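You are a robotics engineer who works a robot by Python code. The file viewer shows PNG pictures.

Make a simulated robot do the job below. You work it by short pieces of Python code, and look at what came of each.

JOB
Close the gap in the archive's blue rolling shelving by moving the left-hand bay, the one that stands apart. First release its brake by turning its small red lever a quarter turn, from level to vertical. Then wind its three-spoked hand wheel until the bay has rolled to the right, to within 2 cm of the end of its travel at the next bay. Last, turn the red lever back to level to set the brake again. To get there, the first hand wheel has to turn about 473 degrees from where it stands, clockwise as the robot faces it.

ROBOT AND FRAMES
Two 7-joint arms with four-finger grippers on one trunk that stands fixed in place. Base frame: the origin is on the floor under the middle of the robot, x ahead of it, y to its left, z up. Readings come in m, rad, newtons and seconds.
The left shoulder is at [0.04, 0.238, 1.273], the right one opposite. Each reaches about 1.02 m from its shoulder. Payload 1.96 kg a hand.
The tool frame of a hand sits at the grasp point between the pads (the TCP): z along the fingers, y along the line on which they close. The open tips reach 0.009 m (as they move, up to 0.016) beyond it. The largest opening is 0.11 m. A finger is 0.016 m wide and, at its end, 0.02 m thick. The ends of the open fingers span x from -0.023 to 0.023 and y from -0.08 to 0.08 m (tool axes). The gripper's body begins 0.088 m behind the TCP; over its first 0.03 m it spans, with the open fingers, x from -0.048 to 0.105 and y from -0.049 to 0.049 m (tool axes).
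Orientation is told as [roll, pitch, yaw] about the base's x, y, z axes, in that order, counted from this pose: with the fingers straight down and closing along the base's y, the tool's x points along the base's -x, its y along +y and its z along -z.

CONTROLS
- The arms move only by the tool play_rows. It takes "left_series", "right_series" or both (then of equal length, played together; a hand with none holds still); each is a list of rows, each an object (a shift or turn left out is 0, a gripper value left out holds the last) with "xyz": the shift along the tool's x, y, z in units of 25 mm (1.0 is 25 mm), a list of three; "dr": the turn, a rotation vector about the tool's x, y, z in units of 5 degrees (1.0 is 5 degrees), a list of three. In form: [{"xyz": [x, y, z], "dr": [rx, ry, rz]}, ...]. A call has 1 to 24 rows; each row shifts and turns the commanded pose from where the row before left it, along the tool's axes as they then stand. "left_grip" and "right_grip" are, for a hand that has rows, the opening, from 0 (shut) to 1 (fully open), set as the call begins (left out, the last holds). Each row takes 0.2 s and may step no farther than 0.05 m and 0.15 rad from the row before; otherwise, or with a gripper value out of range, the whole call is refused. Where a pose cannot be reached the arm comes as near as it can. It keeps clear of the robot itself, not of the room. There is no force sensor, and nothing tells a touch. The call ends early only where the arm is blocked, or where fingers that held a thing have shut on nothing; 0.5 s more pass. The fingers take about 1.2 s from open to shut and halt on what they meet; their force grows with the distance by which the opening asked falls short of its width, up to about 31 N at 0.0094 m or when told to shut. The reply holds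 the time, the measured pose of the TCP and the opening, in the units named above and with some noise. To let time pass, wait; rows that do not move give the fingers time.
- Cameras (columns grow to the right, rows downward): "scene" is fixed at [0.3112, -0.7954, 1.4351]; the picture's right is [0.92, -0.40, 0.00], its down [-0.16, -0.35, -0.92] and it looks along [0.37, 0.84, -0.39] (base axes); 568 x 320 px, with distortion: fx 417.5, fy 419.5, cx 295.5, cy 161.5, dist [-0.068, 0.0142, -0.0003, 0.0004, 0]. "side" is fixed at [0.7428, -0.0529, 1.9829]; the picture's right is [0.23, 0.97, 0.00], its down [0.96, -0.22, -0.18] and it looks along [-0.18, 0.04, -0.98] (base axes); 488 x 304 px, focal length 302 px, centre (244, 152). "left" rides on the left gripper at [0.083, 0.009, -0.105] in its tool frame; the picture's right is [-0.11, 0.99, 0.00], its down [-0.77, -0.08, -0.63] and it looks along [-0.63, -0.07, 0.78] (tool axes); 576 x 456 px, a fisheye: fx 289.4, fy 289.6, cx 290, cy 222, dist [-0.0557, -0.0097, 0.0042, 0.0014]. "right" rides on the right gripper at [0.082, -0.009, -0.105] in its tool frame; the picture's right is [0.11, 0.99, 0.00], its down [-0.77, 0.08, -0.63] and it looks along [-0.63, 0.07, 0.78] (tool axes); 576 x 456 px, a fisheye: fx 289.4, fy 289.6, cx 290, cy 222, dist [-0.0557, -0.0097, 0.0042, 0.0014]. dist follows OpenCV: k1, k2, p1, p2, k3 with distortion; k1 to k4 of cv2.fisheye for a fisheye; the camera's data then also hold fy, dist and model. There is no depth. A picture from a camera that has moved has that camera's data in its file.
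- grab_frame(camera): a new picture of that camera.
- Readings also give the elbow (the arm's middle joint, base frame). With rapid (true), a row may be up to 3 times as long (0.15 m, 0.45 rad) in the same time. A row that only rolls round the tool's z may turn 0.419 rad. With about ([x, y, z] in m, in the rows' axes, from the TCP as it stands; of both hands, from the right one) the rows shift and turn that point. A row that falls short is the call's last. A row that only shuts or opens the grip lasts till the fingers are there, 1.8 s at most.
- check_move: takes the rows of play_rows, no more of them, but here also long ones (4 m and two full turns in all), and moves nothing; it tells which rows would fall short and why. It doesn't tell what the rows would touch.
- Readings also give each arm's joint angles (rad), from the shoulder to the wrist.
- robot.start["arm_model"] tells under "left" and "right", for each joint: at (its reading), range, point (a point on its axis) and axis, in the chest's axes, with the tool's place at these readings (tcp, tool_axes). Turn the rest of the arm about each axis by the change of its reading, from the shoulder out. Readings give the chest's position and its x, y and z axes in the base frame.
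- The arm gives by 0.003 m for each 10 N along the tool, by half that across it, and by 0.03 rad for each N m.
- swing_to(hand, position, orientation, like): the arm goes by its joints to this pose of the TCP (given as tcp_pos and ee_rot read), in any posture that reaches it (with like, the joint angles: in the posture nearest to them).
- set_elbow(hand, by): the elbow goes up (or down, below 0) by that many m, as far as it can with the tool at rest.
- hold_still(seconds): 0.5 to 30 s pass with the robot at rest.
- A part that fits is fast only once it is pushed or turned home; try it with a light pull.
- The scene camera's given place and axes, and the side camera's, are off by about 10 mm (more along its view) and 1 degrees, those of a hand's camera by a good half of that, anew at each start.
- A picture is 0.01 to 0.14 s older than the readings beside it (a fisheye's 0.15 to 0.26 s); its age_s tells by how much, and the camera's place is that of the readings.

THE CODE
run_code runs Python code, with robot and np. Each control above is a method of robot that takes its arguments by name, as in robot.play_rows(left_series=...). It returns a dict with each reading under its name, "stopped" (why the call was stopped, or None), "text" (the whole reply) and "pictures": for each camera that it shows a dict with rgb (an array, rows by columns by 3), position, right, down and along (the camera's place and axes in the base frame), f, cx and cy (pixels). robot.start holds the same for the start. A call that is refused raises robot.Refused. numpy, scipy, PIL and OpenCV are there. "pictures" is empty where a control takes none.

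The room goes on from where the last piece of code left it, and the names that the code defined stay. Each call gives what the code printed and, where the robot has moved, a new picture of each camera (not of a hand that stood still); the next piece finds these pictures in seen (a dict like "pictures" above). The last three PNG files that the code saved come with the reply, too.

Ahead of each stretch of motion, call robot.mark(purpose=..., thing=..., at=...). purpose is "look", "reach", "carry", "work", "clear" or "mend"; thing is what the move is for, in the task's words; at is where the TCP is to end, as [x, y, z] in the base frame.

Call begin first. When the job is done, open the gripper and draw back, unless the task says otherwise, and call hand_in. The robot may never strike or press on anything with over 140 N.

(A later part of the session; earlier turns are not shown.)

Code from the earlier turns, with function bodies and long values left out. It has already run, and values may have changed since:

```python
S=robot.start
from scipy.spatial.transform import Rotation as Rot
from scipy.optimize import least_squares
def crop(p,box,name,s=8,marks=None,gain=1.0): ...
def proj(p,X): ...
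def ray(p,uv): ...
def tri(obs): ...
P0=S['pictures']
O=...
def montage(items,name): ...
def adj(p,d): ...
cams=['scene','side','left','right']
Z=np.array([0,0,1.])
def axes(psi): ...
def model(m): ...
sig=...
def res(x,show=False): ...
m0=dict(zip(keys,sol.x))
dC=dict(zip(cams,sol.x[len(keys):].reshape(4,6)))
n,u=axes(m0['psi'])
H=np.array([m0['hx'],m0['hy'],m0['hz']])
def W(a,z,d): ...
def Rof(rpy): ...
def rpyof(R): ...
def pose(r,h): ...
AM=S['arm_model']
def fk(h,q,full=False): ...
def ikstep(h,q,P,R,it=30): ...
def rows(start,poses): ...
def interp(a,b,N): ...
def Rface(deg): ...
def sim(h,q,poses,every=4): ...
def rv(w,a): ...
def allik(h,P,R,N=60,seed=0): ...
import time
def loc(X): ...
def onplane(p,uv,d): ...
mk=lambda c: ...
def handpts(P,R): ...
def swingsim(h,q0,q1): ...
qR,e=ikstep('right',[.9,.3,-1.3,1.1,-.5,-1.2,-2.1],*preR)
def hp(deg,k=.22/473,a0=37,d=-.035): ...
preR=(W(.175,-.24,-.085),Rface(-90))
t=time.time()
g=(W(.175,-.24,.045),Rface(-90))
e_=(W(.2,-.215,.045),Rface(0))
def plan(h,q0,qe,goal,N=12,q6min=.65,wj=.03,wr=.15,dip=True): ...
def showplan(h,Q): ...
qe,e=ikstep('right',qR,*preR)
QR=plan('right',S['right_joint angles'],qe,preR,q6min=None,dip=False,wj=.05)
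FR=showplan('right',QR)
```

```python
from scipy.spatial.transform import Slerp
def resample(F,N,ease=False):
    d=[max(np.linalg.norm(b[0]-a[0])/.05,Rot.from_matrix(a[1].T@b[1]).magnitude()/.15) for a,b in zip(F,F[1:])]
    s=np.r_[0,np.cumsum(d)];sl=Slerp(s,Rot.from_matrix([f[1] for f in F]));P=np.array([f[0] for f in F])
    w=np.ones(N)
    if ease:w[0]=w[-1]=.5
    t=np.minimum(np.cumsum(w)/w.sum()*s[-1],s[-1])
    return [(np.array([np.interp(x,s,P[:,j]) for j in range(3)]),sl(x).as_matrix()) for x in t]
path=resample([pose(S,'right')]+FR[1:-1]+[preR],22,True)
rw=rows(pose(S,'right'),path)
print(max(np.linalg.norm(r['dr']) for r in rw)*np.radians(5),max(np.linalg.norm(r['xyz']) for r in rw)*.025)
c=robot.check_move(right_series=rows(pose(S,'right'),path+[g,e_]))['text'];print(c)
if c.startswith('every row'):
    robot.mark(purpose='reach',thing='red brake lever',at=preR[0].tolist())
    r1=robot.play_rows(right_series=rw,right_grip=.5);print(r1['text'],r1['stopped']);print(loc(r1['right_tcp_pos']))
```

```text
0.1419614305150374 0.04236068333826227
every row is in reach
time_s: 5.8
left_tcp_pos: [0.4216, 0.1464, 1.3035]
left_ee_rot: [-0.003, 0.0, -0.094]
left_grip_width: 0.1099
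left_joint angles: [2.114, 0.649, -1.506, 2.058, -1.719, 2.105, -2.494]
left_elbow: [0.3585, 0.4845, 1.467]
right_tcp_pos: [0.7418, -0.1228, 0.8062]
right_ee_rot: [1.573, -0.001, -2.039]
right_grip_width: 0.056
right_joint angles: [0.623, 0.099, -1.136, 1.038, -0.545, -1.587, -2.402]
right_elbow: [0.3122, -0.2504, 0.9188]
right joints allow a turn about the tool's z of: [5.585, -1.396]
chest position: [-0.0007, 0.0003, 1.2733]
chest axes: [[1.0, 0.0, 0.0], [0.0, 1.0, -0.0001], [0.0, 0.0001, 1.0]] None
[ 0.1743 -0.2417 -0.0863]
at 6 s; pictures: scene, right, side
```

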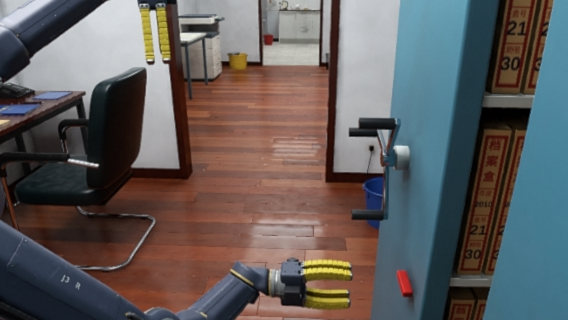

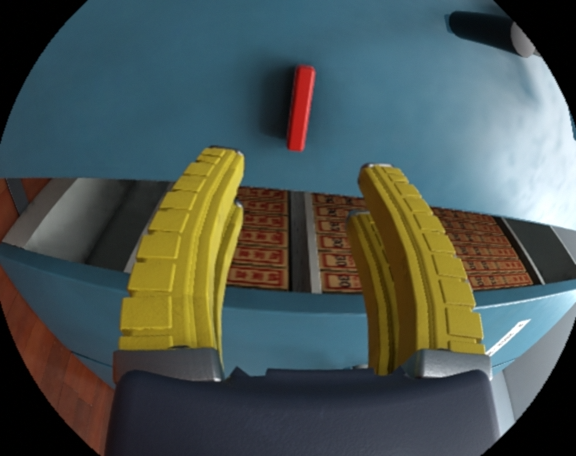

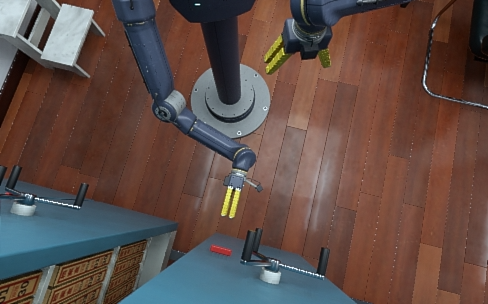

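```python
P1=dict(seen);C1={c:adj(P1[c],dC[c]) for c in P1}
pr,Rr=pose(r1,'right')
tips=pr+np.array([[x,y,.013] for x in(-.023,.023) for y in(-.028,.028)])@Rr.T
lv=np.array([W(a,z,d) for a in(.13,.21) for z in(-.247,-.233) for d in(.037,.059)])
M0=model(m0)
pts=np.vstack([tips,lv,M0['Ct'],M0['Cb'],[W(.266,z,.066) for z in np.arange(-.9,.5,.1)]])
montage([(P1['scene'],(270,250,430,320),8,1.2,proj(C1['scene'],pts))],'a.png')
montage([(P1['side'],(200,165,270,265),10,1.2,proj(C1['side'],pts))],'b.png')
montage([(P1['right'],(260,55,340,200),7,1.3,proj(C1['right'],pts)),(P1['right'],(435,0,555,80),7,1.5,proj(C1['right'],pts))],'c.png')
```

```text
at 6 s; pictures: a.png, b.png, c.png
```

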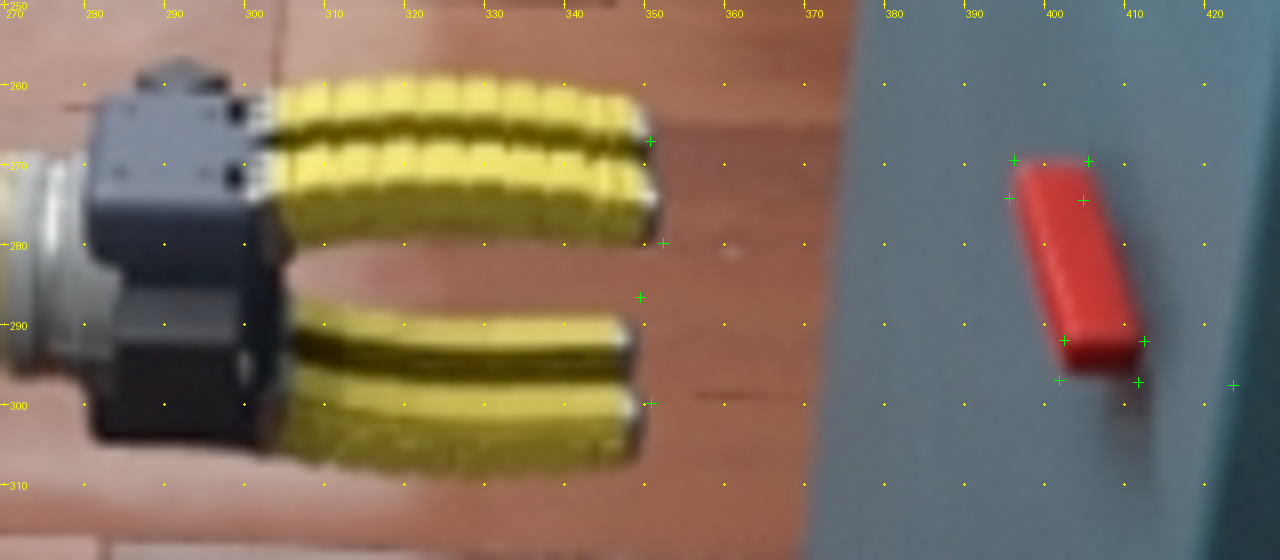

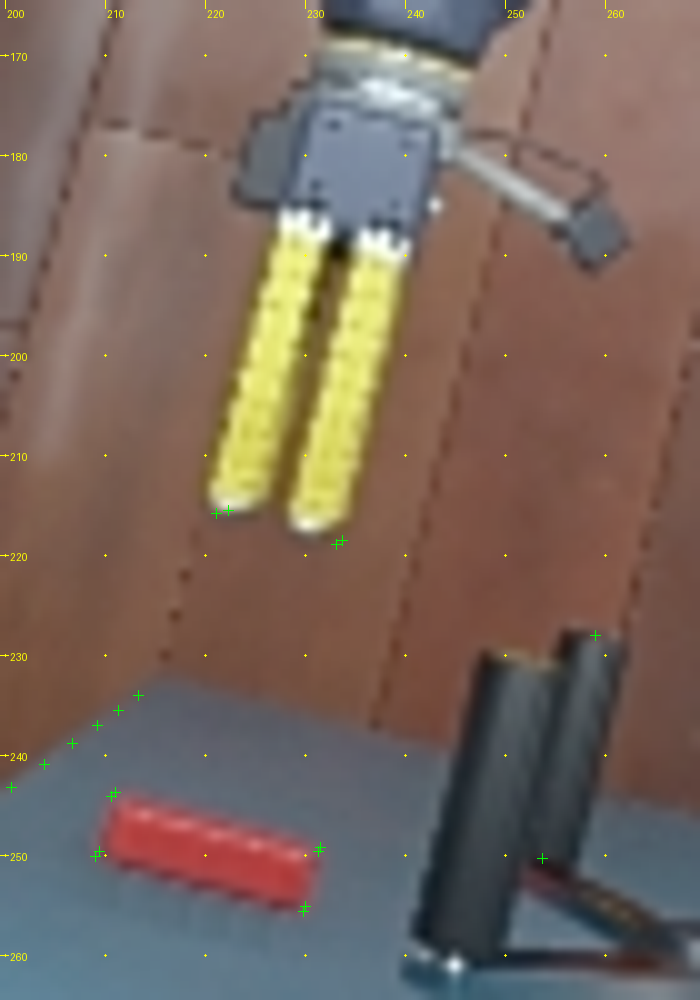

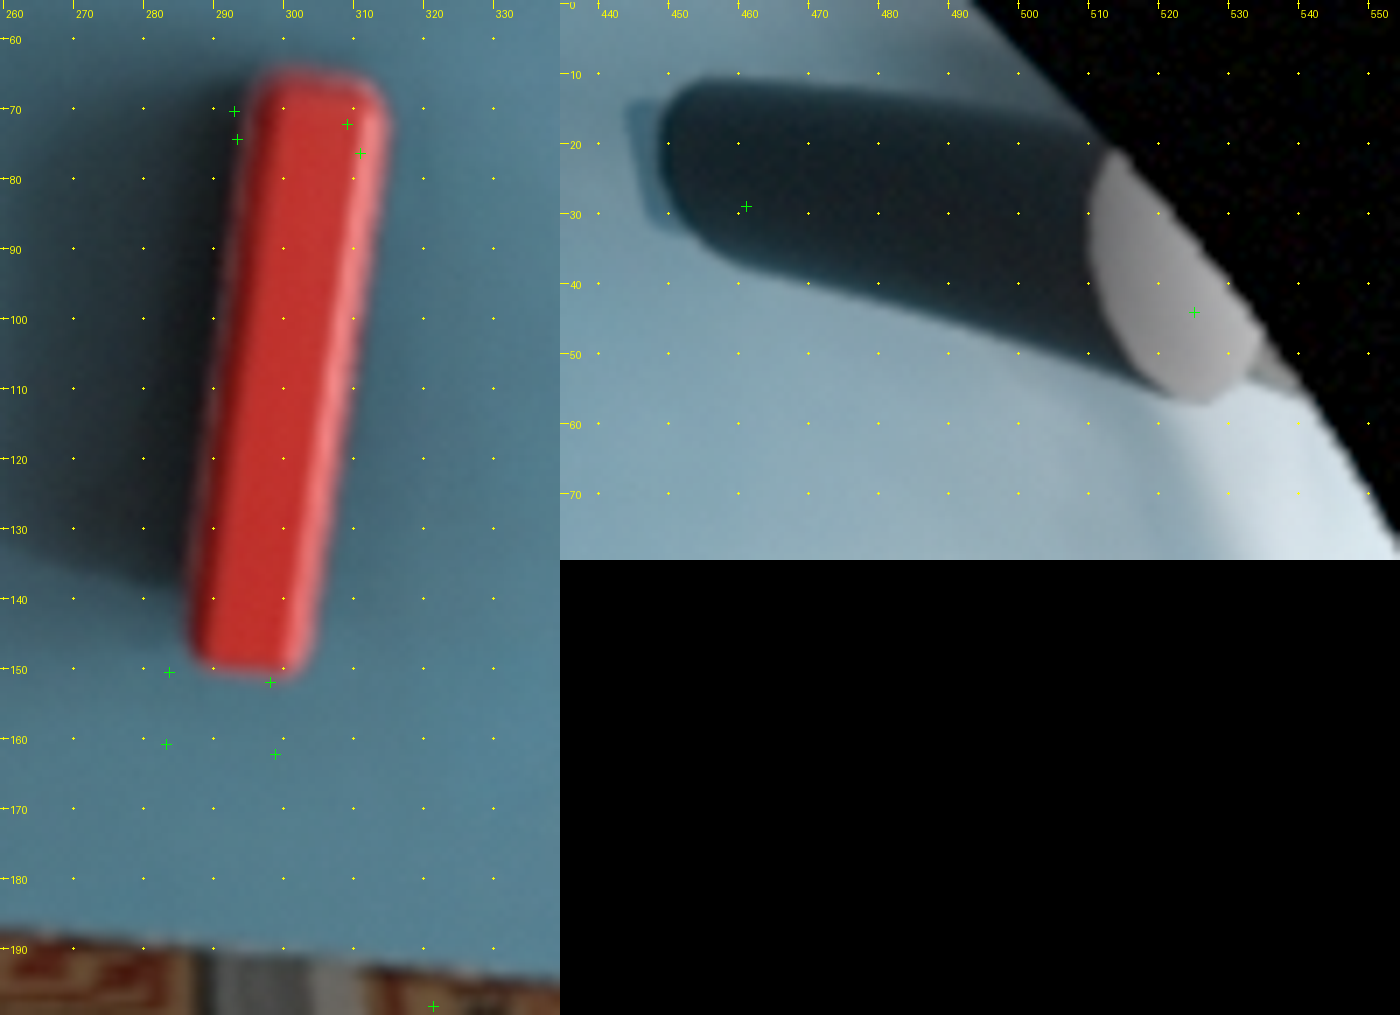

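```python
V={c:(c,P0[c]) for c in cams};V['r1']=('right',P1['right'])
O['Ct']['r1']=(523.3,38.5);O['Cb']['r1']=(458.3,24)
O['lvA']={'r1':(305,65.5)};O['lvB']={'r1':(295,150.8)}
O['lvAm']={'scene':(400.8,271.8),'side':(230.5,252.4),'left':(226.6,249.4),'right':(302,245.3)}
O['lvBm']={'scene':(407,293.8),'side':(210.2,247),'left':(200.8,243.9),'right':(280.8,237)}
O['tipS']={'scene':(350.4,290.7)};O['tipT']={'side':(226.7,216.4)}
def edgepts(p,a,b,N=8,hw=5,ch=None):
    # subpixel edge along segment a-b from blue minus red
    im=p['rgb'].astype(np.float32);g=im[...,2]-im[...,0] if ch is None else im[...,ch]
    a=np.array(a,float);b=np.array(b,float);t=(b-a)/np.linalg.norm(b-a);nn=np.array([-t[1],t[0]]);out=[]
    from scipy.ndimage import map_coordinates as mc
    for s in np.linspace(0,1,N):
        c=a+(b-a)*s;o=np.arange(-hw,hw+.01,.25)
        pr_=np.mean([mc(g,[(c+t*j)[1]+o*nn[1],(c+t*j)[0]+o*nn[0]],order=1) for j in(-2,-1,0,1,2)],0)
        d=np.abs(np.gradient(pr_));w=np.maximum(d-.5*d.max(),0);out.append(c+nn*(w@o)/w.sum())
    return np.array(out)
# vertical edges of the first bay: (view, side, pixels)
E=[('r1',1,edgepts(P1['right'],(250,186.5),(350,195.5),4)),('r1',1,edgepts(P1['right'],(60,178),(160,181),4)),('r1',1,edgepts(P1['right'],(440,207),(495,216),3)),
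('left',1,edgepts(P0['left'],(225,146),(187,231),4)),('left',-1,edgepts(P0['left'],(328,172),(362,370),6,7)),
('side',1,edgepts(P0['side'],(208,238),(185,254.5),3)),('side',-1,edgepts(P0['side'],(330,281),(350,298),3)),
('scene',-1,edgepts(P0['scene'],(398,10),(391,105),4)),('scene',-1,edgepts(P0['scene'],(377,240),(371,310),4)),
('scene',1,edgepts(P0['scene'],(466,10),(421,310),6,ch=2)),('right',-1,edgepts(P0['right'],(357,185),(386,270),4))]
init2=dict(m0);init2.update(ll=.08,lt=.008,tz=.014);keys=list(init2)
def model2(m):
    M=model(m);n_,u_=axes(m['psi'])
    M['lvAm']=M['lev']-u_*m['ll']/2;M['lvBm']=M['lev']+u_*m['ll']/2
    M['lvA']=M['lvAm']-n_*m['lt'];M['lvB']=M['lvBm']-n_*m['lt']
    M['tipS']=pr+Rr@[-.023,0,m['tz']];M['tipT']=pr+Rr@[0,.038,m['tz']]
    return M
def res(x,show=False):
    m=dict(zip(keys,x));d=dict(zip(cams,x[len(keys):].reshape(4,6)));M=model2(m)
    C={v:adj(p,d[c]) for v,(c,p) in V.items()};r=[]
    for k,o in O.items():
        for c,uv in o.items():
            e=proj(C[c],M[k])[0]-uv;r+=list(e/(.5 if c in cams else 1.))
            if show and np.abs(e).max()>.8:print(k,c,e)
    for v,s,px in E:
        X=M['c1' if s>0 else 'c2'];N_=np.cross(X-C[v]['position'],Z);N_/=np.linalg.norm(N_)
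        e=np.array([ray(C[v],q)@N_*C[v]['f'] for q in px]);r+=list(e/1.)
        if show:print(v,s,np.round(e,1))
    for c in cams:r+=list(d[c]/sig[c])
    r+=[(m['lt']-.008)/.001,(m['tz']-.014)/.0015]
    return np.array(r)
def fit(x0):
    s=least_squares(res,x0,loss='soft_l1',x_scale=.01);res(s.x,True);sd=np.sqrt(np.diag(np.linalg.inv(s.jac.T@s.jac)))
    print({k:(round(float(v),4),round(float(e),4)) for k,v,e in zip(keys,s.x,sd) if k[0]!='f'});print(s.x[len(keys):].reshape(4,6));return s
sol=fit(np.r_[[init2[k] for k in keys],np.ravel([dC[c] for c in cams])])
```

```text
At right [-0.0989 -0.8894]
Ct r1 [-0.5915 -1.0158]
Bb side [-0.2524  1.0344]
Cb r1 [1.9887 0.2232]
c2 side [-1.1517 -0.439 ]
f4 right [1.0929 0.0189]
hub2 right [-0.0503  1.058 ]
lvA r1 [0.4376 1.6423]
lvB r1 [-1.0371 -0.1703]
r1 1 [ 0.2  0.2  0.2 -0.2]
r1 1 [-0.2 -0.5 -0.3 -0.3]
r1 1 [0.  0.1 0.5]
left 1 [0.  0.  0.3 0.4]
left -1 [ 0.1 -0.  -0.  -0.1 -0.1 -0.1]
side 1 [-0.   0.1  0.5]
side -1 [-0.1 -0.1  0.6]
scene -1 [-0.3 -0.1 -0.2 -0.1]
scene -1 [-0.1 -0.2  0.2  0. ]
scene 1 [-0.1  0.1  0.2  0.2  0.4  0.4]
right -1 [ 0.3 -1.8  0.1 -0. ]
{'psi': (-0.4646, 0.002), 'hx': (0.9019, 0.0015), 'hy': (-0.0043, 0.0014), 'hz': (1.0488, 0.0014), 'R': (0.1399, 0.0005), 'a': (0.6445, 0.0029), 'dt': (-0.0692, 0.001), 'db': (0.007, 0.0012), 'lu': (0.1697, 0.0007), 'lz': (-0.2403, 0.001), 'ld': (0.0483, 0.0012), 'pd': (0.0641, 0.0012), 'w': (0.2681, 0.0011), 'pz': (0.0225, 0.0043), 'D': (0.7803, 0.0021), 'rb': (0.2452, 0.0014), 'zb': (0.0509, 0.0063), 'ab': (0.0367, 0.0048), 'a2': (-0.0031, 0.0069), 'l2u': (0.2006, 0.0024), 'l2z': (-0.2107, 0.0028), 'l2lo': (-0.2444, 0.0023), 'll': (0.0795, 0.0012), 'lt': (0.0079, 0.001), 'tz': (0.0134, 0.0012)}
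[[-0.     -0.0011  0.0217  0.0028  0.0131 -0.0013]
 [ 0.0016  0.0017 -0.008   0.0049 -0.0091 -0.0104]
 [ 0.0005 -0.0007  0.001  -0.0048 -0.0018 -0.0063]
 [-0.0054  0.0057 -0.0047 -0.0037  0.0052 -0.0003]]
at 6 s; pictures: none, as the robot has not moved
```

```python
def adopt(s):
    global m0,dC,n,u,H
    m0=dict(zip(keys,s.x));dC=dict(zip(cams,s.x[len(keys):].reshape(4,6)))
    n,u=axes(m0['psi']);H=np.array([m0['hx'],m0['hy'],m0['hz']])
adopt(sol)
cmd={'right':preR,'left':pose(S,'left')}
def levpose(deg,sh=0.,d=.042,r=.025):
    a=np.radians(deg);return (W(sh+.2-r*np.cos(a),-.24+r*np.sin(a),d),Rface(-90+deg))
offR=preR[0]-pr;print(offR,Rot.from_matrix(Rr.T@preR[1]).as_rotvec())
g=levpose(0);g=(g[0]+Z*.0015,g[1])
path=resample([cmd['right'],g],7,True)
sim('right',r1['right_joint angles'],path+[levpose(a) for a in range(15,91,15)],3)
c=robot.check_move(right_series=rows(cmd['right'],path+[levpose(a) for a in range(15,91,15)]))['text'];print(c)
if c.startswith('every row'):
    robot.mark(purpose='reach',thing='red brake lever',at=g[0].tolist())
    r2=robot.play_rows(right_series=rows(cmd['right'],path),right_grip=.35);cmd['right']=path[-1]
    print(r2['text'],r2['stopped']);print(loc(r2['right_tcp_pos']))
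    ps=robot.grab_frame(camera='scene')['pictures']['scene'];pt=robot.grab_frame(camera='side')['pictures']['side']
    montage([(ps,(330,245,440,320),8,1.2),(pt,(190,205,270,270),9,1.2)],'a.png')
```

```text
[ 0.0008 -0.0012  0.0017] [ 0.0022 -0.0001  0.001 ]
2 [ 0.72  0.08 -1.16  0.85 -0.55 -1.46 -2.35] elb [ 0.34 -0.24  0.95] 0.0
5 [ 0.86 -0.03 -1.23  0.43 -0.61 -1.24 -2.21] elb [ 0.38 -0.19  0.99] 0.0
8 [ 0.86 -0.02 -1.18  0.47 -0.64 -1.22 -1.73] elb [ 0.38 -0.2   0.99] 0.0001
11 [ 0.8   0.06 -1.04  0.66 -0.7  -1.23 -1.08] elb [ 0.37 -0.24  0.98] 0.0
12 [ 0.78  0.07 -1.    0.7  -0.73 -1.22 -0.84] elb [ 0.36 -0.24  0.97] 0.0
every row is in reach
time_s: 7.7
left_tcp_pos: [0.4216, 0.1464, 1.3035]
left_ee_rot: [-0.003, 0.0, -0.094]
left_grip_width: 0.1099
left_joint angles: [2.114, 0.649, -1.506, 2.058, -1.719, 2.105, -2.494]
left_elbow: [0.3585, 0.4845, 1.467]
right_tcp_pos: [0.8584, -0.1789, 0.8082]
right_ee_rot: [1.567, -0.003, -2.038]
right_grip_width: 0.0399
right_joint angles: [0.883, -0.084, -1.244, 0.298, -0.649, -1.18, -2.162]
right_elbow: [0.3852, -0.1702, 1.0022]
right joints allow a turn about the tool's z of: [5.236, -0.873]
chest position: [-0.0007, 0.0, 1.2733]
chest axes: [[1.0, 0.0, 0.0], [0.0, 1.0, 0.0001], [0.0, -0.0001, 1.0]] None
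[ 0.1755 -0.2406  0.0394]
at 8 s; pictures: scene, right, side, a.png
```

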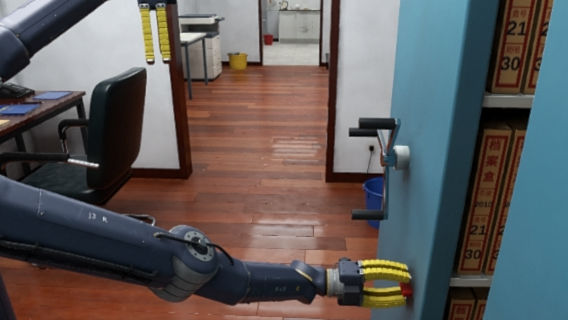

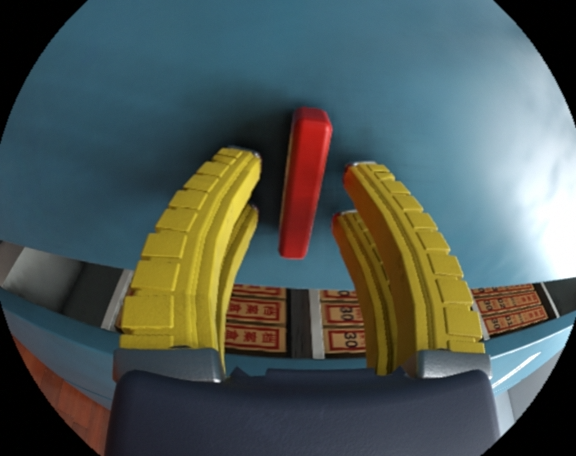

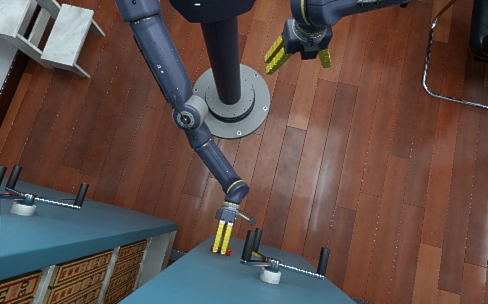

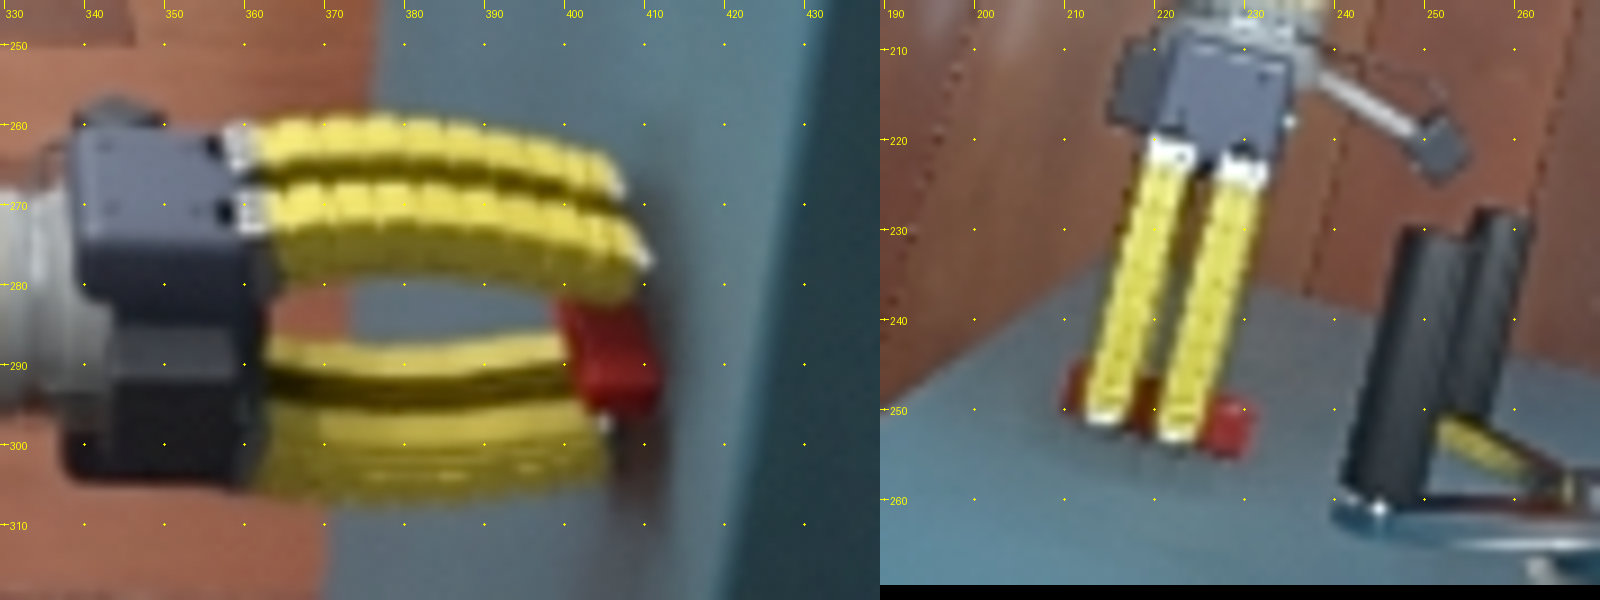

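```python
def go(h,path,grip=None,check=True):
    rw=rows(cmd[h],path);kw={h+'_series':rw}
    if check:
        c=robot.check_move(**kw)['text']
        if not c.startswith('every row'): raise RuntimeError(c)
    if grip is not None:kw[h+'_grip']=grip
    r=robot.play_rows(**kw);cmd[h]=path[-1];rep(h,r);return r
def rep(h,r):
    p,R=pose(r,h)
    print(h,'t',r['time_s'],'stopped',r['stopped'],'loc',loc(p),'err',loc(p)-loc(cmd[h][0]),'rot',Rot.from_matrix(cmd[h][1].T@R).as_rotvec(),'grip',r[h+'_grip_width'],'q',r[h+'_joint angles'])
    for l in r['text'].splitlines():
        if not l.startswith(('left_','right_','chest','time_s')):print('  ',l)
def lp(deg,sh=0.,d=.047):
    a=levpose(deg,sh,d);return (a[0]+Z*.0018,a[1])
robot.mark(purpose='reach',thing='red brake lever',at=lp(0)[0].tolist())
r3=go('right',[lp(0)]*4,0)
```

```text
right t 9.0 stopped None loc [ 0.1764 -0.2389  0.0434] err [ 0.0014 -0.0007 -0.0036] rot [ 0.0028 -0.0026  0.    ] grip 0.0131 q [0.902, -0.119, -1.262, 0.206, -0.668, -1.14, -2.126]
   right joints allow a turn about the tool's z of: [0.0, 0.0]
at 9 s; pictures: scene, right, side
```

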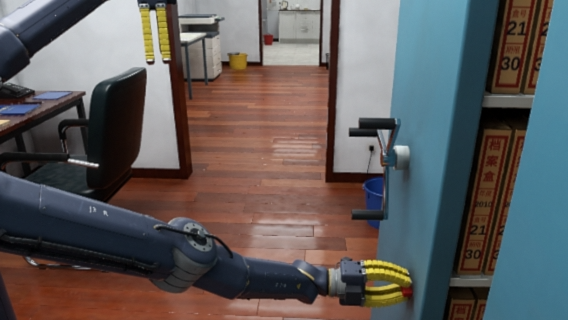

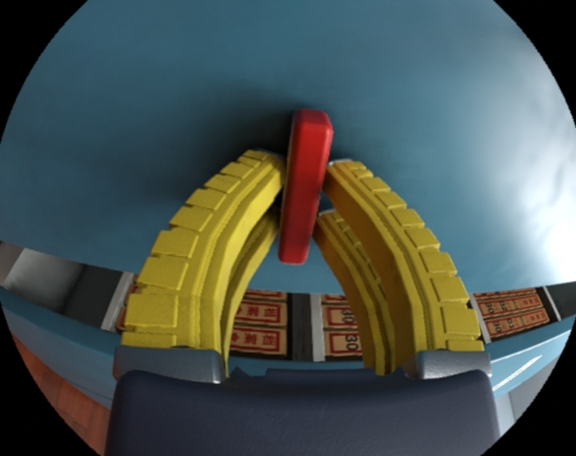

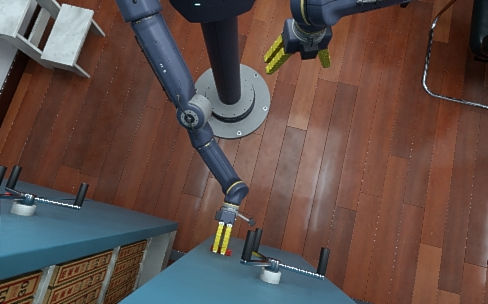

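```python
path=[lp(a,d=.047-.0015*a/90) for a in [3,9,16,24,32,40,48,56,64,72,80,86,90]]
robot.mark(purpose='work',thing='red brake lever',at=path[-1][0].tolist())
r4=go('right',path)
```

```text
right t 12.0 stopped None loc [ 0.2012 -0.2134  0.0431] err [ 0.0012 -0.0002 -0.0024] rot [-0.0018 -0.0029 -0.0093] grip 0.0131 q [0.757, 0.061, -0.909, 0.705, -0.806, -1.18, -0.894]
   right joints allow a turn about the tool's z of: [4.014, -2.618]
at 12 s; pictures: scene, right, side
```

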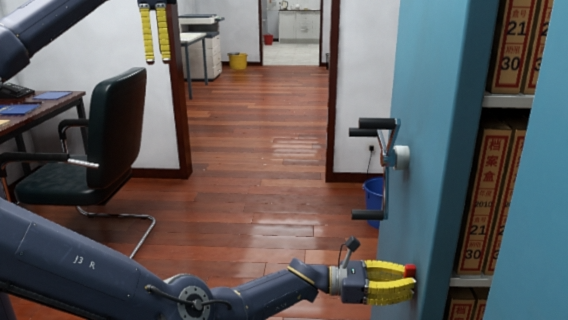

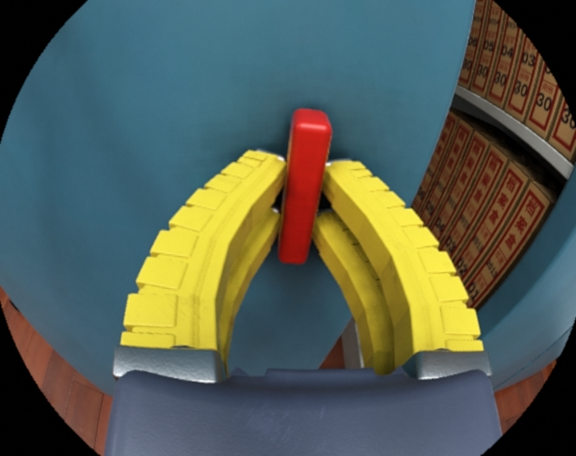

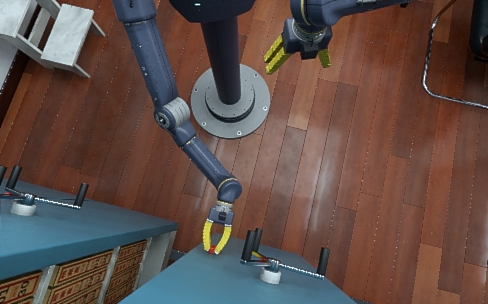

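```python
def bez(pts,N):
    from math import comb
    pts=np.array(pts);k=len(pts)-1
    s=np.arange(1,N+1)/N;s=.5*s+.5*(3*s**2-2*s**3)
    return [sum(comb(k,i)*(1-t)**(k-i)*t**i*pts[i] for i in range(k+1)) for t in s]
waitR=(W(.412,-.2135,-.075),Rface(0))
path=[cmd['right']]*3+[(p,Rface(0)) for p in bez([cmd['right'][0],W(.2,-.2135,-.06),W(.24,-.2135,-.075),waitR[0]],10)]
robot.mark(purpose='clear',thing='red brake lever',at=waitR[0].tolist())
r5=go('right',path,.4)
aB=np.degrees(m0['a'])+240;print(aB)
def hp(deg,k=.212/473,d=-.022):
    a=np.radians(aB+deg);return W(k*deg+.14*np.sin(a),.14*np.cos(a),d)
preL=(hp(0,d=-.135),Rface(0))
qe,e=ikstep('left',[1.1,.6,-1.4,1.5,-.5,-.7,-1.],*preL);print(qe,e)
QL=plan('left',S['left_joint angles'],qe,preL,q6min=None,dip=False,wj=.05)
FL=showplan('left',QL)
sim('left',qe,interp(preL,(hp(0),Rface(0)),4)+[(hp(a),Rface(0)) for a in np.arange(10,481,10)],4)
swingsim('left',S['left_joint angles'],qe)
print(robot.check_move(left_series=rows(cmd['left'],FL[1:-1]+[preL]+[(hp(a),Rface(0)) for a in np.linspace(0,473,12)]))['text'])
```

```text
right t 15.5 stopped None loc [ 0.4119 -0.2125 -0.0764] err [-0.0001  0.001  -0.0014] rot [ 0.001  -0.0028  0.0002] grip 0.0448 q [0.284, 0.524, -0.787, 1.613, -0.656, -1.368, -1.068]
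   right joints allow a turn about the tool's z of: [4.712, -3.316]
276.9256546367627
[ 1.153   0.6836 -1.4245  1.4444 -0.6864 -0.3885 -0.9697] 1.4015306122701751e-05
[ 2.11  0.65 -1.5   2.06 -1.72  2.1  -2.49] [0.421 0.146 1.303] [ 0. -0. -1.] [ 0.08  0.25 -0.5 ] 0.0 -0.435
[ 2.03  0.72 -1.5   2.   -1.66  1.94 -2.36] [0.456 0.149 1.284] [-0.03 -0.17 -0.98] [ 0.06  0.23 -0.47] 0.24 -0.405
[ 1.94  0.79 -1.5   1.94 -1.59  1.76 -2.24] [0.491 0.151 1.264] [-0.04 -0.34 -0.94] [ 0.04  0.22 -0.44] 0.24 -0.367
[ 1.85  0.85 -1.49  1.89 -1.51  1.58 -2.12] [0.526 0.154 1.244] [-0.01 -0.5  -0.87] [ 0.03  0.2  -0.41] 0.24 -0.331
[ 1.76  0.89 -1.49  1.85 -1.43  1.38 -2.  ] [0.561 0.157 1.225] [ 0.04 -0.63 -0.77] [ 0.01  0.18 -0.38] 0.24 -0.298
[ 1.66  0.92 -1.48  1.8  -1.34  1.17 -1.88] [0.597 0.159 1.205] [ 0.12 -0.74 -0.67] [-0.01  0.16 -0.35] 0.24 -0.268
[ 1.57  0.94 -1.47  1.77 -1.24  0.95 -1.77] [0.632 0.162 1.186] [ 0.21 -0.81 -0.55] [-0.03  0.14 -0.32] 0.24 -0.241
[ 1.48  0.94 -1.46  1.73 -1.14  0.73 -1.66] [0.667 0.165 1.166] [ 0.33 -0.84 -0.43] [-0.05  0.12 -0.29] 0.24 -0.216
[ 1.39  0.92 -1.45  1.69 -1.04  0.5  -1.55] [0.702 0.168 1.146] [ 0.45 -0.84 -0.31] [-0.06  0.1  -0.26] 0.24 -0.195
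[ 1.31  0.89 -1.44  1.65 -0.93  0.28 -1.44] [0.736 0.171 1.127] [ 0.58 -0.79 -0.21] [-0.08  0.08 -0.23] 0.24 -0.176
[ 1.24  0.84 -1.42  1.6  -0.82  0.05 -1.32] [0.771 0.174 1.107] [ 0.7  -0.71 -0.12] [-0.1   0.06 -0.2 ] 0.24 -0.158
[ 1.17  0.77 -1.39  1.54 -0.71 -0.16 -1.21] [0.806 0.177 1.088] [ 0.8  -0.59 -0.05] [-0.12  0.04 -0.17] 0.24 -0.141
[ 1.11  0.68 -1.34  1.46 -0.61 -0.36 -1.11] [0.84  0.18  1.068] [ 0.89 -0.45 -0.  ] [-0.14  0.02 -0.14] 0.24 -0.126
3 [ 1.07  0.35 -1.02  0.94 -1.24 -0.   -0.92] elb [0.42 0.36 1.08] 0.0001
7 [ 1.45  0.43 -1.68  1.2  -0.46 -0.43 -0.91] elb [0.45 0.39 1.22] 0.0
11 [ 1.56  0.34 -1.79  1.38 -0.11 -0.71 -1.  ] elb [0.47 0.35 1.26] 0.0
15 [ 1.51  0.19 -1.78  1.43 -0.   -0.94 -1.01] elb [0.48 0.29 1.24] 0.0
19 [ 1.36  0.06 -1.78  1.34 -0.1  -1.03 -0.95] elb [0.47 0.23 1.17] 0.0
23 [ 1.22  0.   -1.83  1.17 -0.31 -0.99 -0.82] elb [0.45 0.21 1.11] 0.0
27 [ 1.15  0.02 -1.87  1.   -0.54 -0.9  -0.62] elb [0.44 0.22 1.08] 0.0
31 [ 1.17  0.11 -1.9   0.96 -0.68 -0.82 -0.47] elb [0.44 0.25 1.09] 0.0
35 [ 1.27  0.22 -1.91  1.06 -0.65 -0.75 -0.49] elb [0.46 0.3  1.13] 0.0
39 [ 1.43  0.28 -1.91  1.25 -0.42 -0.75 -0.67] elb [0.47 0.33 1.2 ] 0.0
43 [ 1.58  0.24 -1.92  1.4  -0.1  -0.87 -0.83] elb [0.48 0.31 1.26] 0.0
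47 [ 1.63  0.1  -1.89  1.45  0.13 -1.05 -0.9 ] elb [0.48 0.25 1.29] 0.0
51 [ 1.55 -0.1  -1.86  1.37  0.19 -1.2  -0.9 ] elb [0.48 0.16 1.26] 0.0
0.0 [0.421 0.146 1.303] loc [ 0.081  0.255 -0.497] maxdepth -0.435 off 0.0
0.1 [0.453 0.107 1.283] loc [ 0.101  0.234 -0.452] maxdepth -0.393 off 0.041
0.2 [0.485 0.07  1.267] loc [ 0.121  0.218 -0.406] maxdepth -0.344 off 0.081
0.3 [0.52  0.037 1.256] loc [ 0.134  0.207 -0.359] maxdepth -0.291 off 0.117
0.4 [0.562 0.012 1.248] loc [ 0.137  0.199 -0.311] maxdepth -0.238 off 0.145
0.5 [0.61  0.    1.239] loc [ 0.127  0.19  -0.263] maxdepth -0.188 off 0.163
0.6 [0.664 0.003 1.225] loc [ 0.1    0.176 -0.216] maxdepth -0.144 off 0.168
0.7 [0.719 0.023 1.203] loc [ 0.057  0.154 -0.176] maxdepth -0.112 off 0.156
0.8 [0.772 0.061 1.169] loc [ 0.     0.12  -0.145] maxdepth -0.095 off 0.124
0.9 [0.815 0.114 1.123] loc [-0.067  0.074 -0.13 ] maxdepth -0.098 off 0.072
1.0 [0.843 0.18  1.066] loc [-0.139  0.017 -0.135] maxdepth -0.123 off 0.0
every row is in reach
at 15 s; pictures: scene, right, side
```

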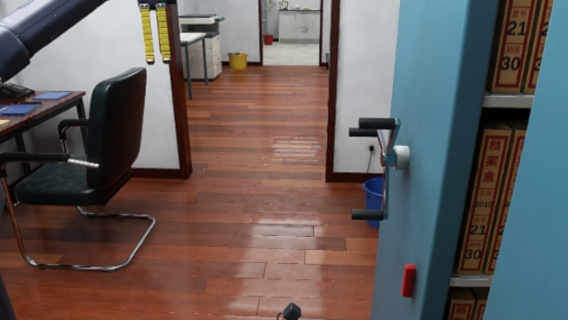

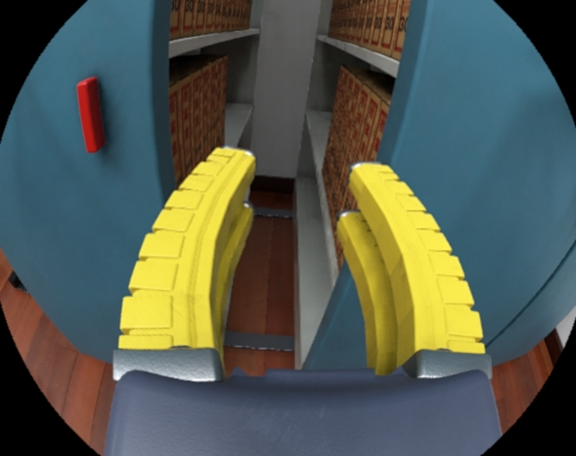

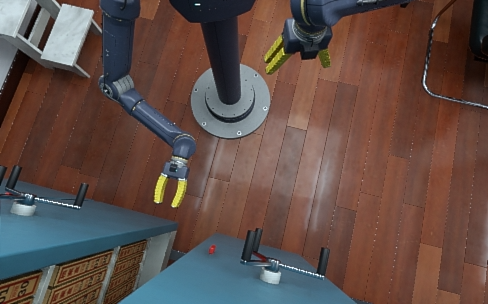

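```python
P5=dict(seen)
for q3 in(-1.9,):
    qe,e=ikstep('left',[1.5,.65,q3,1.45,-.2,-.55,-1.],*preL);print(qe,e)
    QL=plan('left',S['left_joint angles'],qe,preL,q6min=None,dip=False,wj=.05)
    FL=showplan('left',QL)
    pathL=resample([cmd['left']]+FL[1:-1]+[preL],20,True)
    sim('left',S['left_joint angles'],resample([cmd['left']]+pathL,80)+interp(preL,(hp(0),Rface(0)),8)+[(hp(a),Rface(0)) for a in np.arange(5,481,5)],8)
    rw=rows(cmd['left'],pathL);print(max(np.linalg.norm(r['dr']) for r in rw)*np.radians(5))
    print(robot.check_move(left_series=rows(cmd['left'],pathL+[(hp(a),Rface(0)) for a in (0,40,83,170)]))['text'])
```

```text
[ 1.241   0.6884 -1.5762  1.4444 -0.7406 -0.4622 -0.7866] 2.0281197371398065e-05
[ 2.11  0.65 -1.5   2.06 -1.72  2.1  -2.49] [0.421 0.146 1.303] [ 0. -0. -1.] [ 0.08  0.25 -0.5 ] 0.0 -0.435
[ 2.04  0.72 -1.52  2.   -1.65  1.93 -2.36] [0.456 0.149 1.284] [-0.03 -0.17 -0.98] [ 0.06  0.23 -0.47] 0.24 -0.405
[ 1.96  0.79 -1.52  1.95 -1.58  1.75 -2.22] [0.491 0.151 1.264] [-0.03 -0.34 -0.94] [ 0.05  0.22 -0.44] 0.24 -0.367
[ 1.88  0.84 -1.53  1.9  -1.5   1.55 -2.09] [0.526 0.154 1.245] [-0.   -0.49 -0.87] [ 0.03  0.2  -0.41] 0.24 -0.331
[ 1.8   0.89 -1.54  1.86 -1.42  1.35 -1.97] [0.561 0.156 1.225] [ 0.05 -0.62 -0.78] [ 0.01  0.18 -0.38] 0.24 -0.298
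[ 1.71  0.92 -1.54  1.82 -1.33  1.13 -1.84] [0.596 0.159 1.205] [ 0.13 -0.72 -0.68] [-0.01  0.16 -0.35] 0.24 -0.268
[ 1.63  0.94 -1.54  1.79 -1.24  0.91 -1.72] [0.631 0.162 1.186] [ 0.23 -0.79 -0.56] [-0.03  0.14 -0.32] 0.24 -0.241
[ 1.55  0.94 -1.55  1.75 -1.15  0.68 -1.6 ] [0.666 0.164 1.166] [ 0.35 -0.82 -0.45] [-0.05  0.12 -0.29] 0.24 -0.217
[ 1.46  0.93 -1.55  1.72 -1.05  0.45 -1.47] [0.701 0.167 1.147] [ 0.47 -0.82 -0.34] [-0.06  0.1  -0.26] 0.24 -0.196
[ 1.39  0.9  -1.54  1.67 -0.96  0.22 -1.34] [0.736 0.17  1.127] [ 0.59 -0.77 -0.23] [-0.08  0.08 -0.23] 0.24 -0.177
[ 1.32  0.85 -1.53  1.62 -0.86 -0.01 -1.2 ] [0.771 0.173 1.108] [ 0.71 -0.7  -0.14] [-0.1   0.06 -0.2 ] 0.24 -0.158
[ 1.25  0.78 -1.51  1.55 -0.77 -0.22 -1.07] [0.805 0.177 1.088] [ 0.81 -0.59 -0.06] [-0.12  0.04 -0.17] 0.24 -0.141
[ 1.18  0.69 -1.46  1.46 -0.68 -0.41 -0.94] [0.84  0.18  1.068] [ 0.89 -0.45 -0.  ] [-0.14  0.02 -0.14] 0.24 -0.126
7 [ 1.96  0.73 -1.44  1.99 -1.69  1.96 -2.34] elb [0.36 0.51 1.41] 0.0001
15 [ 1.81  0.8  -1.37  1.93 -1.66  1.79 -2.18] elb [0.36 0.53 1.36] 0.0001
23 [ 1.66  0.85 -1.29  1.88 -1.61  1.6  -2.01] elb [0.35 0.55 1.31] 0.0001
31 [ 1.5   0.89 -1.21  1.83 -1.57  1.38 -1.85] elb [0.34 0.56 1.26] 0.0001
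39 [ 1.35  0.9  -1.13  1.79 -1.53  1.15 -1.67] elb [0.33 0.57 1.22] 0.0001
47 [ 1.21  0.89 -1.07  1.74 -1.51  0.91 -1.47] elb [0.33 0.56 1.18] 0.0001
55 [ 1.09  0.85 -1.02  1.7  -1.54  0.66 -1.22] elb [0.32 0.55 1.14] 0.0002
63 [ 1.    0.8  -1.    1.64 -1.68  0.41 -0.86] elb [0.33 0.54 1.11] 0.0
71 [ 0.86  0.67 -0.83  1.57 -2.13  0.33 -0.36] elb [0.33 0.49 1.05] 0.0
79 [ 0.71  0.43 -0.53  1.44 -2.48  0.37 -0.16] elb [0.33 0.41 0.98] 0.0
87 [ 1.07  0.34 -1.01  0.94 -1.98  0.   -0.19] elb [0.42 0.36 1.08] 0.0001
95 [ 0.95  0.18 -0.53  1.2  -2.64  0.47 -0.16] elb [0.41 0.3  1.04] 0.0
103 [ 0.85 -0.1  -0.28  1.38 -2.86  0.76 -0.31] elb [0.39 0.18 1.01] 0.048
111 [ 0.71 -0.4  -0.14  1.45 -2.86  0.79 -0.52] elb [0.33 0.06 0.99] 0.1135
119 [ 0.55 -0.4  -0.05  1.37 -2.86  0.58 -0.75] elb [0.28 0.06 0.94] 0.099
127 [ 0.51 -0.4  -0.15  1.18 -2.86  0.3  -0.72] elb [0.27 0.06 0.94] 0.0568
135 [ 0.57 -0.27 -0.34  1.   -2.68  0.08 -0.54] elb [0.29 0.11 0.93] 0.0
143 [ 0.65 -0.1  -0.49  0.96 -2.52  0.02 -0.41] elb [0.33 0.18 0.94] 0.0001
151 [ 0.7  -0.02 -0.45  1.06 -2.55  0.18 -0.41] elb [0.35 0.21 0.95] 0.0002
159 [ 0.73 -0.08 -0.31  1.25 -2.79  0.47 -0.4 ] elb [0.36 0.19 0.97] 0.0
167 [ 0.73 -0.36 -0.04  1.4  -2.86  0.78 -0.67] elb [0.34 0.08 0.99] 0.0638
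175 [ 2.13 -0.4  -2.57  1.52 -2.86  1.11  2.74] elb [0.39 0.05 1.46] 0.1941
183 [ 2.07 -0.4  -2.57  1.42 -2.86  1.19  2.58] elb [0.4  0.05 1.44] 0.1878
0.15152615747292583
every row is in reach
at 15 s; pictures: scene, side
```

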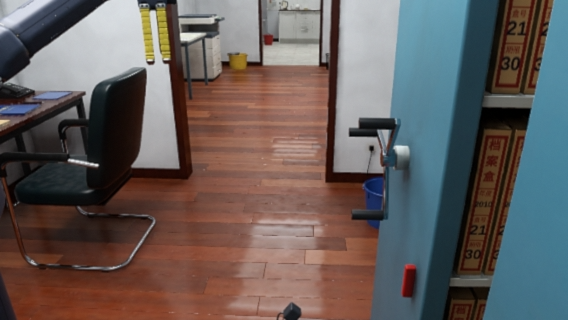

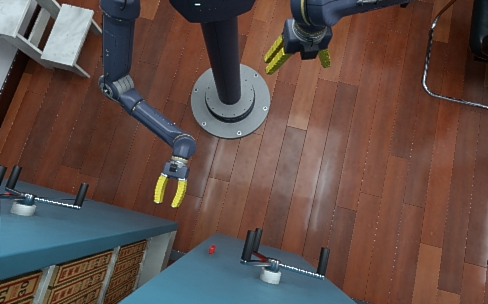

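```python
def ikq3(h,q,P,R,q3):
    def f(x):
        p,r=fk(h,x);return np.r_[p-P,.3*Rot.from_matrix(R@r.T).as_rotvec(),.1*(x[2]-q3)]
    return least_squares(f,q).x
preL=(hp(0,d=-.16),Rface(0))
for q3 in(-1.65,-1.9):
    qe=ikq3('left',[1.3,.69,-1.7,1.44,-.7,-.55,-.7],*preL,q3);print(qe)
    swingsim('left',S['left_joint angles'],qe)
    sim('left',qe,interp(preL,(hp(0),Rface(0)),16)+[(hp(a),Rface(0)) for a in np.arange(5,481,5)],8)
```

```text
[ 1.2743  0.7416 -1.65    1.5294 -0.7167 -0.5296 -0.746 ]
0.0 [0.421 0.146 1.303] loc [ 0.081  0.255 -0.497] maxdepth -0.435 off 0.0
0.1 [0.454 0.111 1.279] loc [ 0.098  0.23  -0.452] maxdepth -0.393 off 0.039
0.2 [0.487 0.076 1.259] loc [ 0.114  0.21  -0.407] maxdepth -0.342 off 0.077
0.3 [0.523 0.046 1.244] loc [ 0.125  0.195 -0.361] maxdepth -0.29 off 0.111
0.4 [0.564 0.024 1.231] loc [ 0.126  0.182 -0.315] maxdepth -0.239 off 0.137
0.5 [0.61  0.014 1.219] loc [ 0.114  0.17  -0.269] maxdepth -0.193 off 0.154
0.6 [0.66  0.018 1.203] loc [ 0.088  0.154 -0.226] maxdepth -0.154 off 0.156
0.7 [0.711 0.039 1.181] loc [ 0.047  0.132 -0.19 ] maxdepth -0.127 off 0.144
0.8 [0.759 0.076 1.15 ] loc [-0.007  0.101 -0.164] maxdepth -0.116 off 0.114
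0.9 [0.797 0.128 1.111] loc [-0.071  0.063 -0.153] maxdepth -0.122 off 0.065
1.0 [0.821 0.192 1.066] loc [-0.139  0.017 -0.16 ] maxdepth -0.148 off 0.0
7 [ 1.27  0.59 -1.6   1.28 -0.86 -0.41 -0.66] elb [0.41 0.46 1.16] 0.0
15 [ 1.25  0.4  -1.48  0.94 -1.31 -0.25 -0.34] elb [0.44 0.38 1.14] 0.0001
23 [ 1.48  0.42 -1.76  1.2  -0.49 -0.46 -0.81] elb [0.45 0.39 1.23] 0.0
31 [ 1.6   0.33 -1.85  1.38 -0.12 -0.72 -0.92] elb [0.47 0.35 1.28] 0.0
39 [ 1.55  0.18 -1.84  1.43  0.   -0.96 -0.94] elb [0.48 0.29 1.25] 0.0002
47 [ 1.4   0.05 -1.84  1.34 -0.08 -1.06 -0.89] elb [0.48 0.23 1.19] 0.0002
55 [ 1.26 -0.01 -1.89  1.17 -0.28 -1.02 -0.76] elb [0.46 0.2  1.13] 0.0
63 [ 1.18  0.01 -1.94  1.01 -0.49 -0.93 -0.57] elb [0.44 0.21 1.09] 0.0002
71 [ 1.2   0.09 -1.98  0.96 -0.63 -0.85 -0.42] elb [0.45 0.25 1.1 ] 0.0001
79 [ 1.31  0.21 -1.98  1.06 -0.61 -0.79 -0.44] elb [0.46 0.3  1.15] 0.0001
87 [ 1.47  0.27 -1.99  1.25 -0.4  -0.79 -0.59] elb [0.47 0.33 1.21] 0.0
95 [ 1.61  0.23 -1.99  1.4  -0.09 -0.89 -0.75] elb [0.48 0.31 1.28] 0.0
103 [ 1.67  0.08 -1.95  1.45  0.14 -1.06 -0.83] elb [0.48 0.24 1.3 ] 0.0002
111 [ 1.59 -0.11 -1.92  1.37  0.22 -1.21 -0.84] elb [0.48 0.16 1.27] 0.0
[ 1.4246  0.7184 -1.9     1.5294 -0.7265 -0.6596 -0.522 ]
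0.0 [0.421 0.146 1.303] loc [ 0.081  0.255 -0.497] maxdepth -0.435 off 0.0
0.1 [0.457 0.112 1.277] loc [ 0.095  0.228 -0.45 ] maxdepth -0.391 off 0.039
0.2 [0.493 0.078 1.254] loc [ 0.109  0.205 -0.403] maxdepth -0.335 off 0.076
0.3 [0.531 0.049 1.235] loc [ 0.118  0.186 -0.355] maxdepth -0.281 off 0.109
0.4 [0.573 0.028 1.218] loc [ 0.118  0.17  -0.308] maxdepth -0.23 off 0.135
0.5 [0.62  0.019 1.203] loc [ 0.106  0.154 -0.262] maxdepth -0.185 off 0.149
0.6 [0.67  0.024 1.184] loc [ 0.079  0.136 -0.22 ] maxdepth -0.149 off 0.151
0.7 [0.72  0.044 1.162] loc [ 0.038  0.113 -0.185] maxdepth -0.125 off 0.137
0.8 [0.764 0.081 1.134] loc [-0.014  0.085 -0.161] maxdepth -0.115 off 0.107
0.9 [0.8   0.131 1.102] loc [-0.075  0.053 -0.152] maxdepth -0.122 off 0.06
1.0 [0.821 0.192 1.066] loc [-0.139  0.017 -0.16 ] maxdepth -0.148 off 0.0
7 [ 1.41  0.57 -1.87  1.28 -0.84 -0.56 -0.42] elb [0.42 0.45 1.2 ] 0.0002
15 [ 1.38  0.39 -1.83  0.94 -1.13 -0.44 -0.15] elb [0.45 0.38 1.19] 0.0
23 [ 1.57  0.4  -1.94  1.2  -0.53 -0.53 -0.58] elb [0.46 0.38 1.26] 0.0
31 [ 1.68  0.3  -2.01  1.38 -0.14 -0.77 -0.73] elb [0.47 0.34 1.31] 0.0
39 [ 1.64  0.15 -1.99  1.43  0.02 -0.99 -0.77] elb [0.48 0.27 1.29] 0.0002
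47 [ 1.49  0.02 -1.99  1.34 -0.02 -1.11 -0.73] elb [0.48 0.22 1.22] 0.0002
55 [ 1.33 -0.04 -2.04  1.17 -0.19 -1.09 -0.62] elb [0.46 0.19 1.16] 0.0002
63 [ 1.25 -0.02 -2.1   1.   -0.39 -1.01 -0.45] elb [0.45 0.2  1.12] 0.0002
71 [ 1.26  0.06 -2.14  0.96 -0.53 -0.93 -0.31] elb [0.46 0.24 1.12] 0.0001
79 [ 1.38  0.17 -2.15  1.06 -0.53 -0.87 -0.31] elb [0.47 0.29 1.17] 0.0001
87 [ 1.54  0.23 -2.15  1.25 -0.36 -0.86 -0.44] elb [0.48 0.31 1.24] 0.0
95 [ 1.69  0.19 -2.13  1.4  -0.08 -0.93 -0.59] elb [0.48 0.29 1.31] 0.0
103 [ 1.75  0.04 -2.08  1.45  0.17 -1.08 -0.68] elb [0.48 0.23 1.34] 0.0
111 [ 1.68 -0.15 -2.05  1.37  0.27 -1.23 -0.7 ] elb [0.47 0.14 1.31] 0.0
at 15 s; pictures: none, as the robot has not moved
```

```python
qe=ikq3('left',[1.3,.69,-1.7,1.44,-.7,-.55,-.7],*preL,-1.85)
robot.mark(purpose='reach',thing='hand wheel',at=preL[0].tolist())
r6=robot.swing_to(hand='left',position=preL[0].tolist(),orientation=rpyof(preL[1]).tolist(),like=qe.tolist())
cmd['left']=preL;rep('left',r6);print(rpyof(preL[1]),np.abs(Rof(rpyof(preL[1]))-preL[1]).max())
```

```text
solution.py:74: UserWarning: Gimbal lock detected. Setting third angle to zero since it is not possible to uniquely determine all angles.
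left t 20.2 stopped None loc [-0.1391  0.0174 -0.16  ] err [-0.0001  0.0005 -0.    ] rot [ 0.0002 -0.0004 -0.0007] grip 0.1099 q [1.356, 0.735, -1.784, 1.532, -0.724, -0.6, -0.625]
[-2.677   1.5708  0.    ] 2.220446049250313e-16
at 20 s; pictures: scene, right, left, side
```

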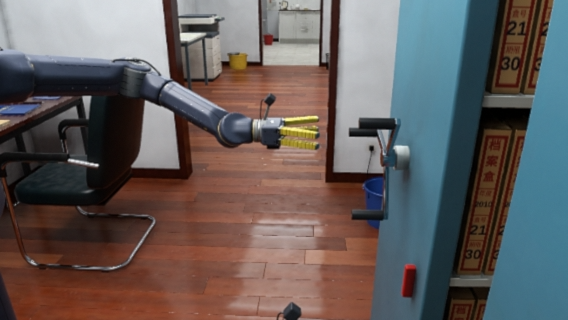

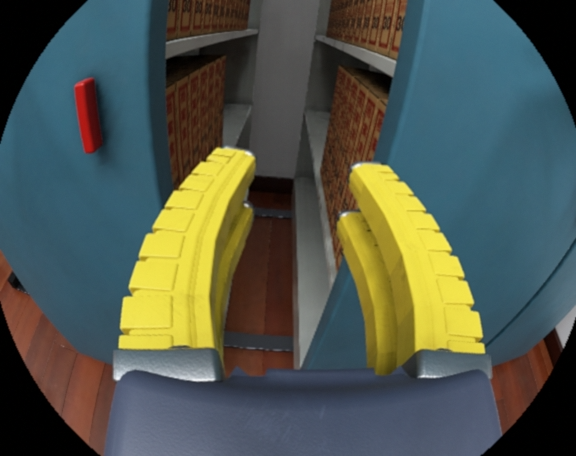

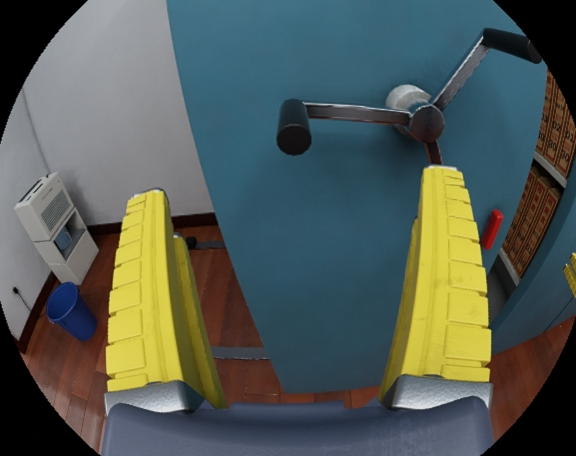

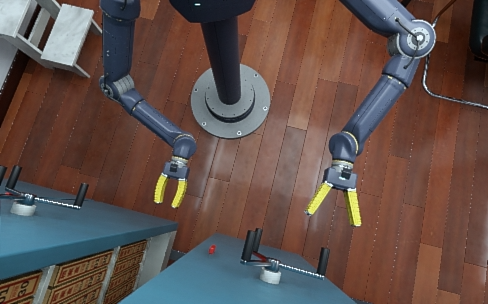

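```python
P6=dict(seen);C6={c:adj(P6[c],dC[c]) for c in P6};M0=model(m0)
pts=np.array([M0[k] for k in('At','Ab','Bt','Bb','hub')]+[W(.2,z,.04) for z in(-.25,-.17)])
pl,Rl=pose(r6,'left');tips=pl+np.array([[x,y,.009] for x in(-.015,.015) for y in(-.068,.068)])@Rl.T
montage([(P6['left'],(265,85,325,165),9,1.6,proj(C6['left'],pts)),(P6['left'],(385,20,550,150),7,1.6,proj(C6['left'],pts))],'a.png')
montage([(P6['scene'],(270,100,410,170),7,1.2,proj(C6['scene'],np.vstack([pts,tips]))),(P6['side'],(295,185,375,285),8,1.2,proj(C6['side'],np.vstack([pts,tips])))],'b.png')
ed=np.array([W(a,z,.064) for a in(.268,.512) for z in np.arange(-.5,0,.05)])
montage([(P6['right'],(50,0,450,220),4,1.2,proj(C6['right'],np.vstack([pts,ed])))],'c.png')
```

```text
at 20 s; pictures: a.png, b.png, c.png
```

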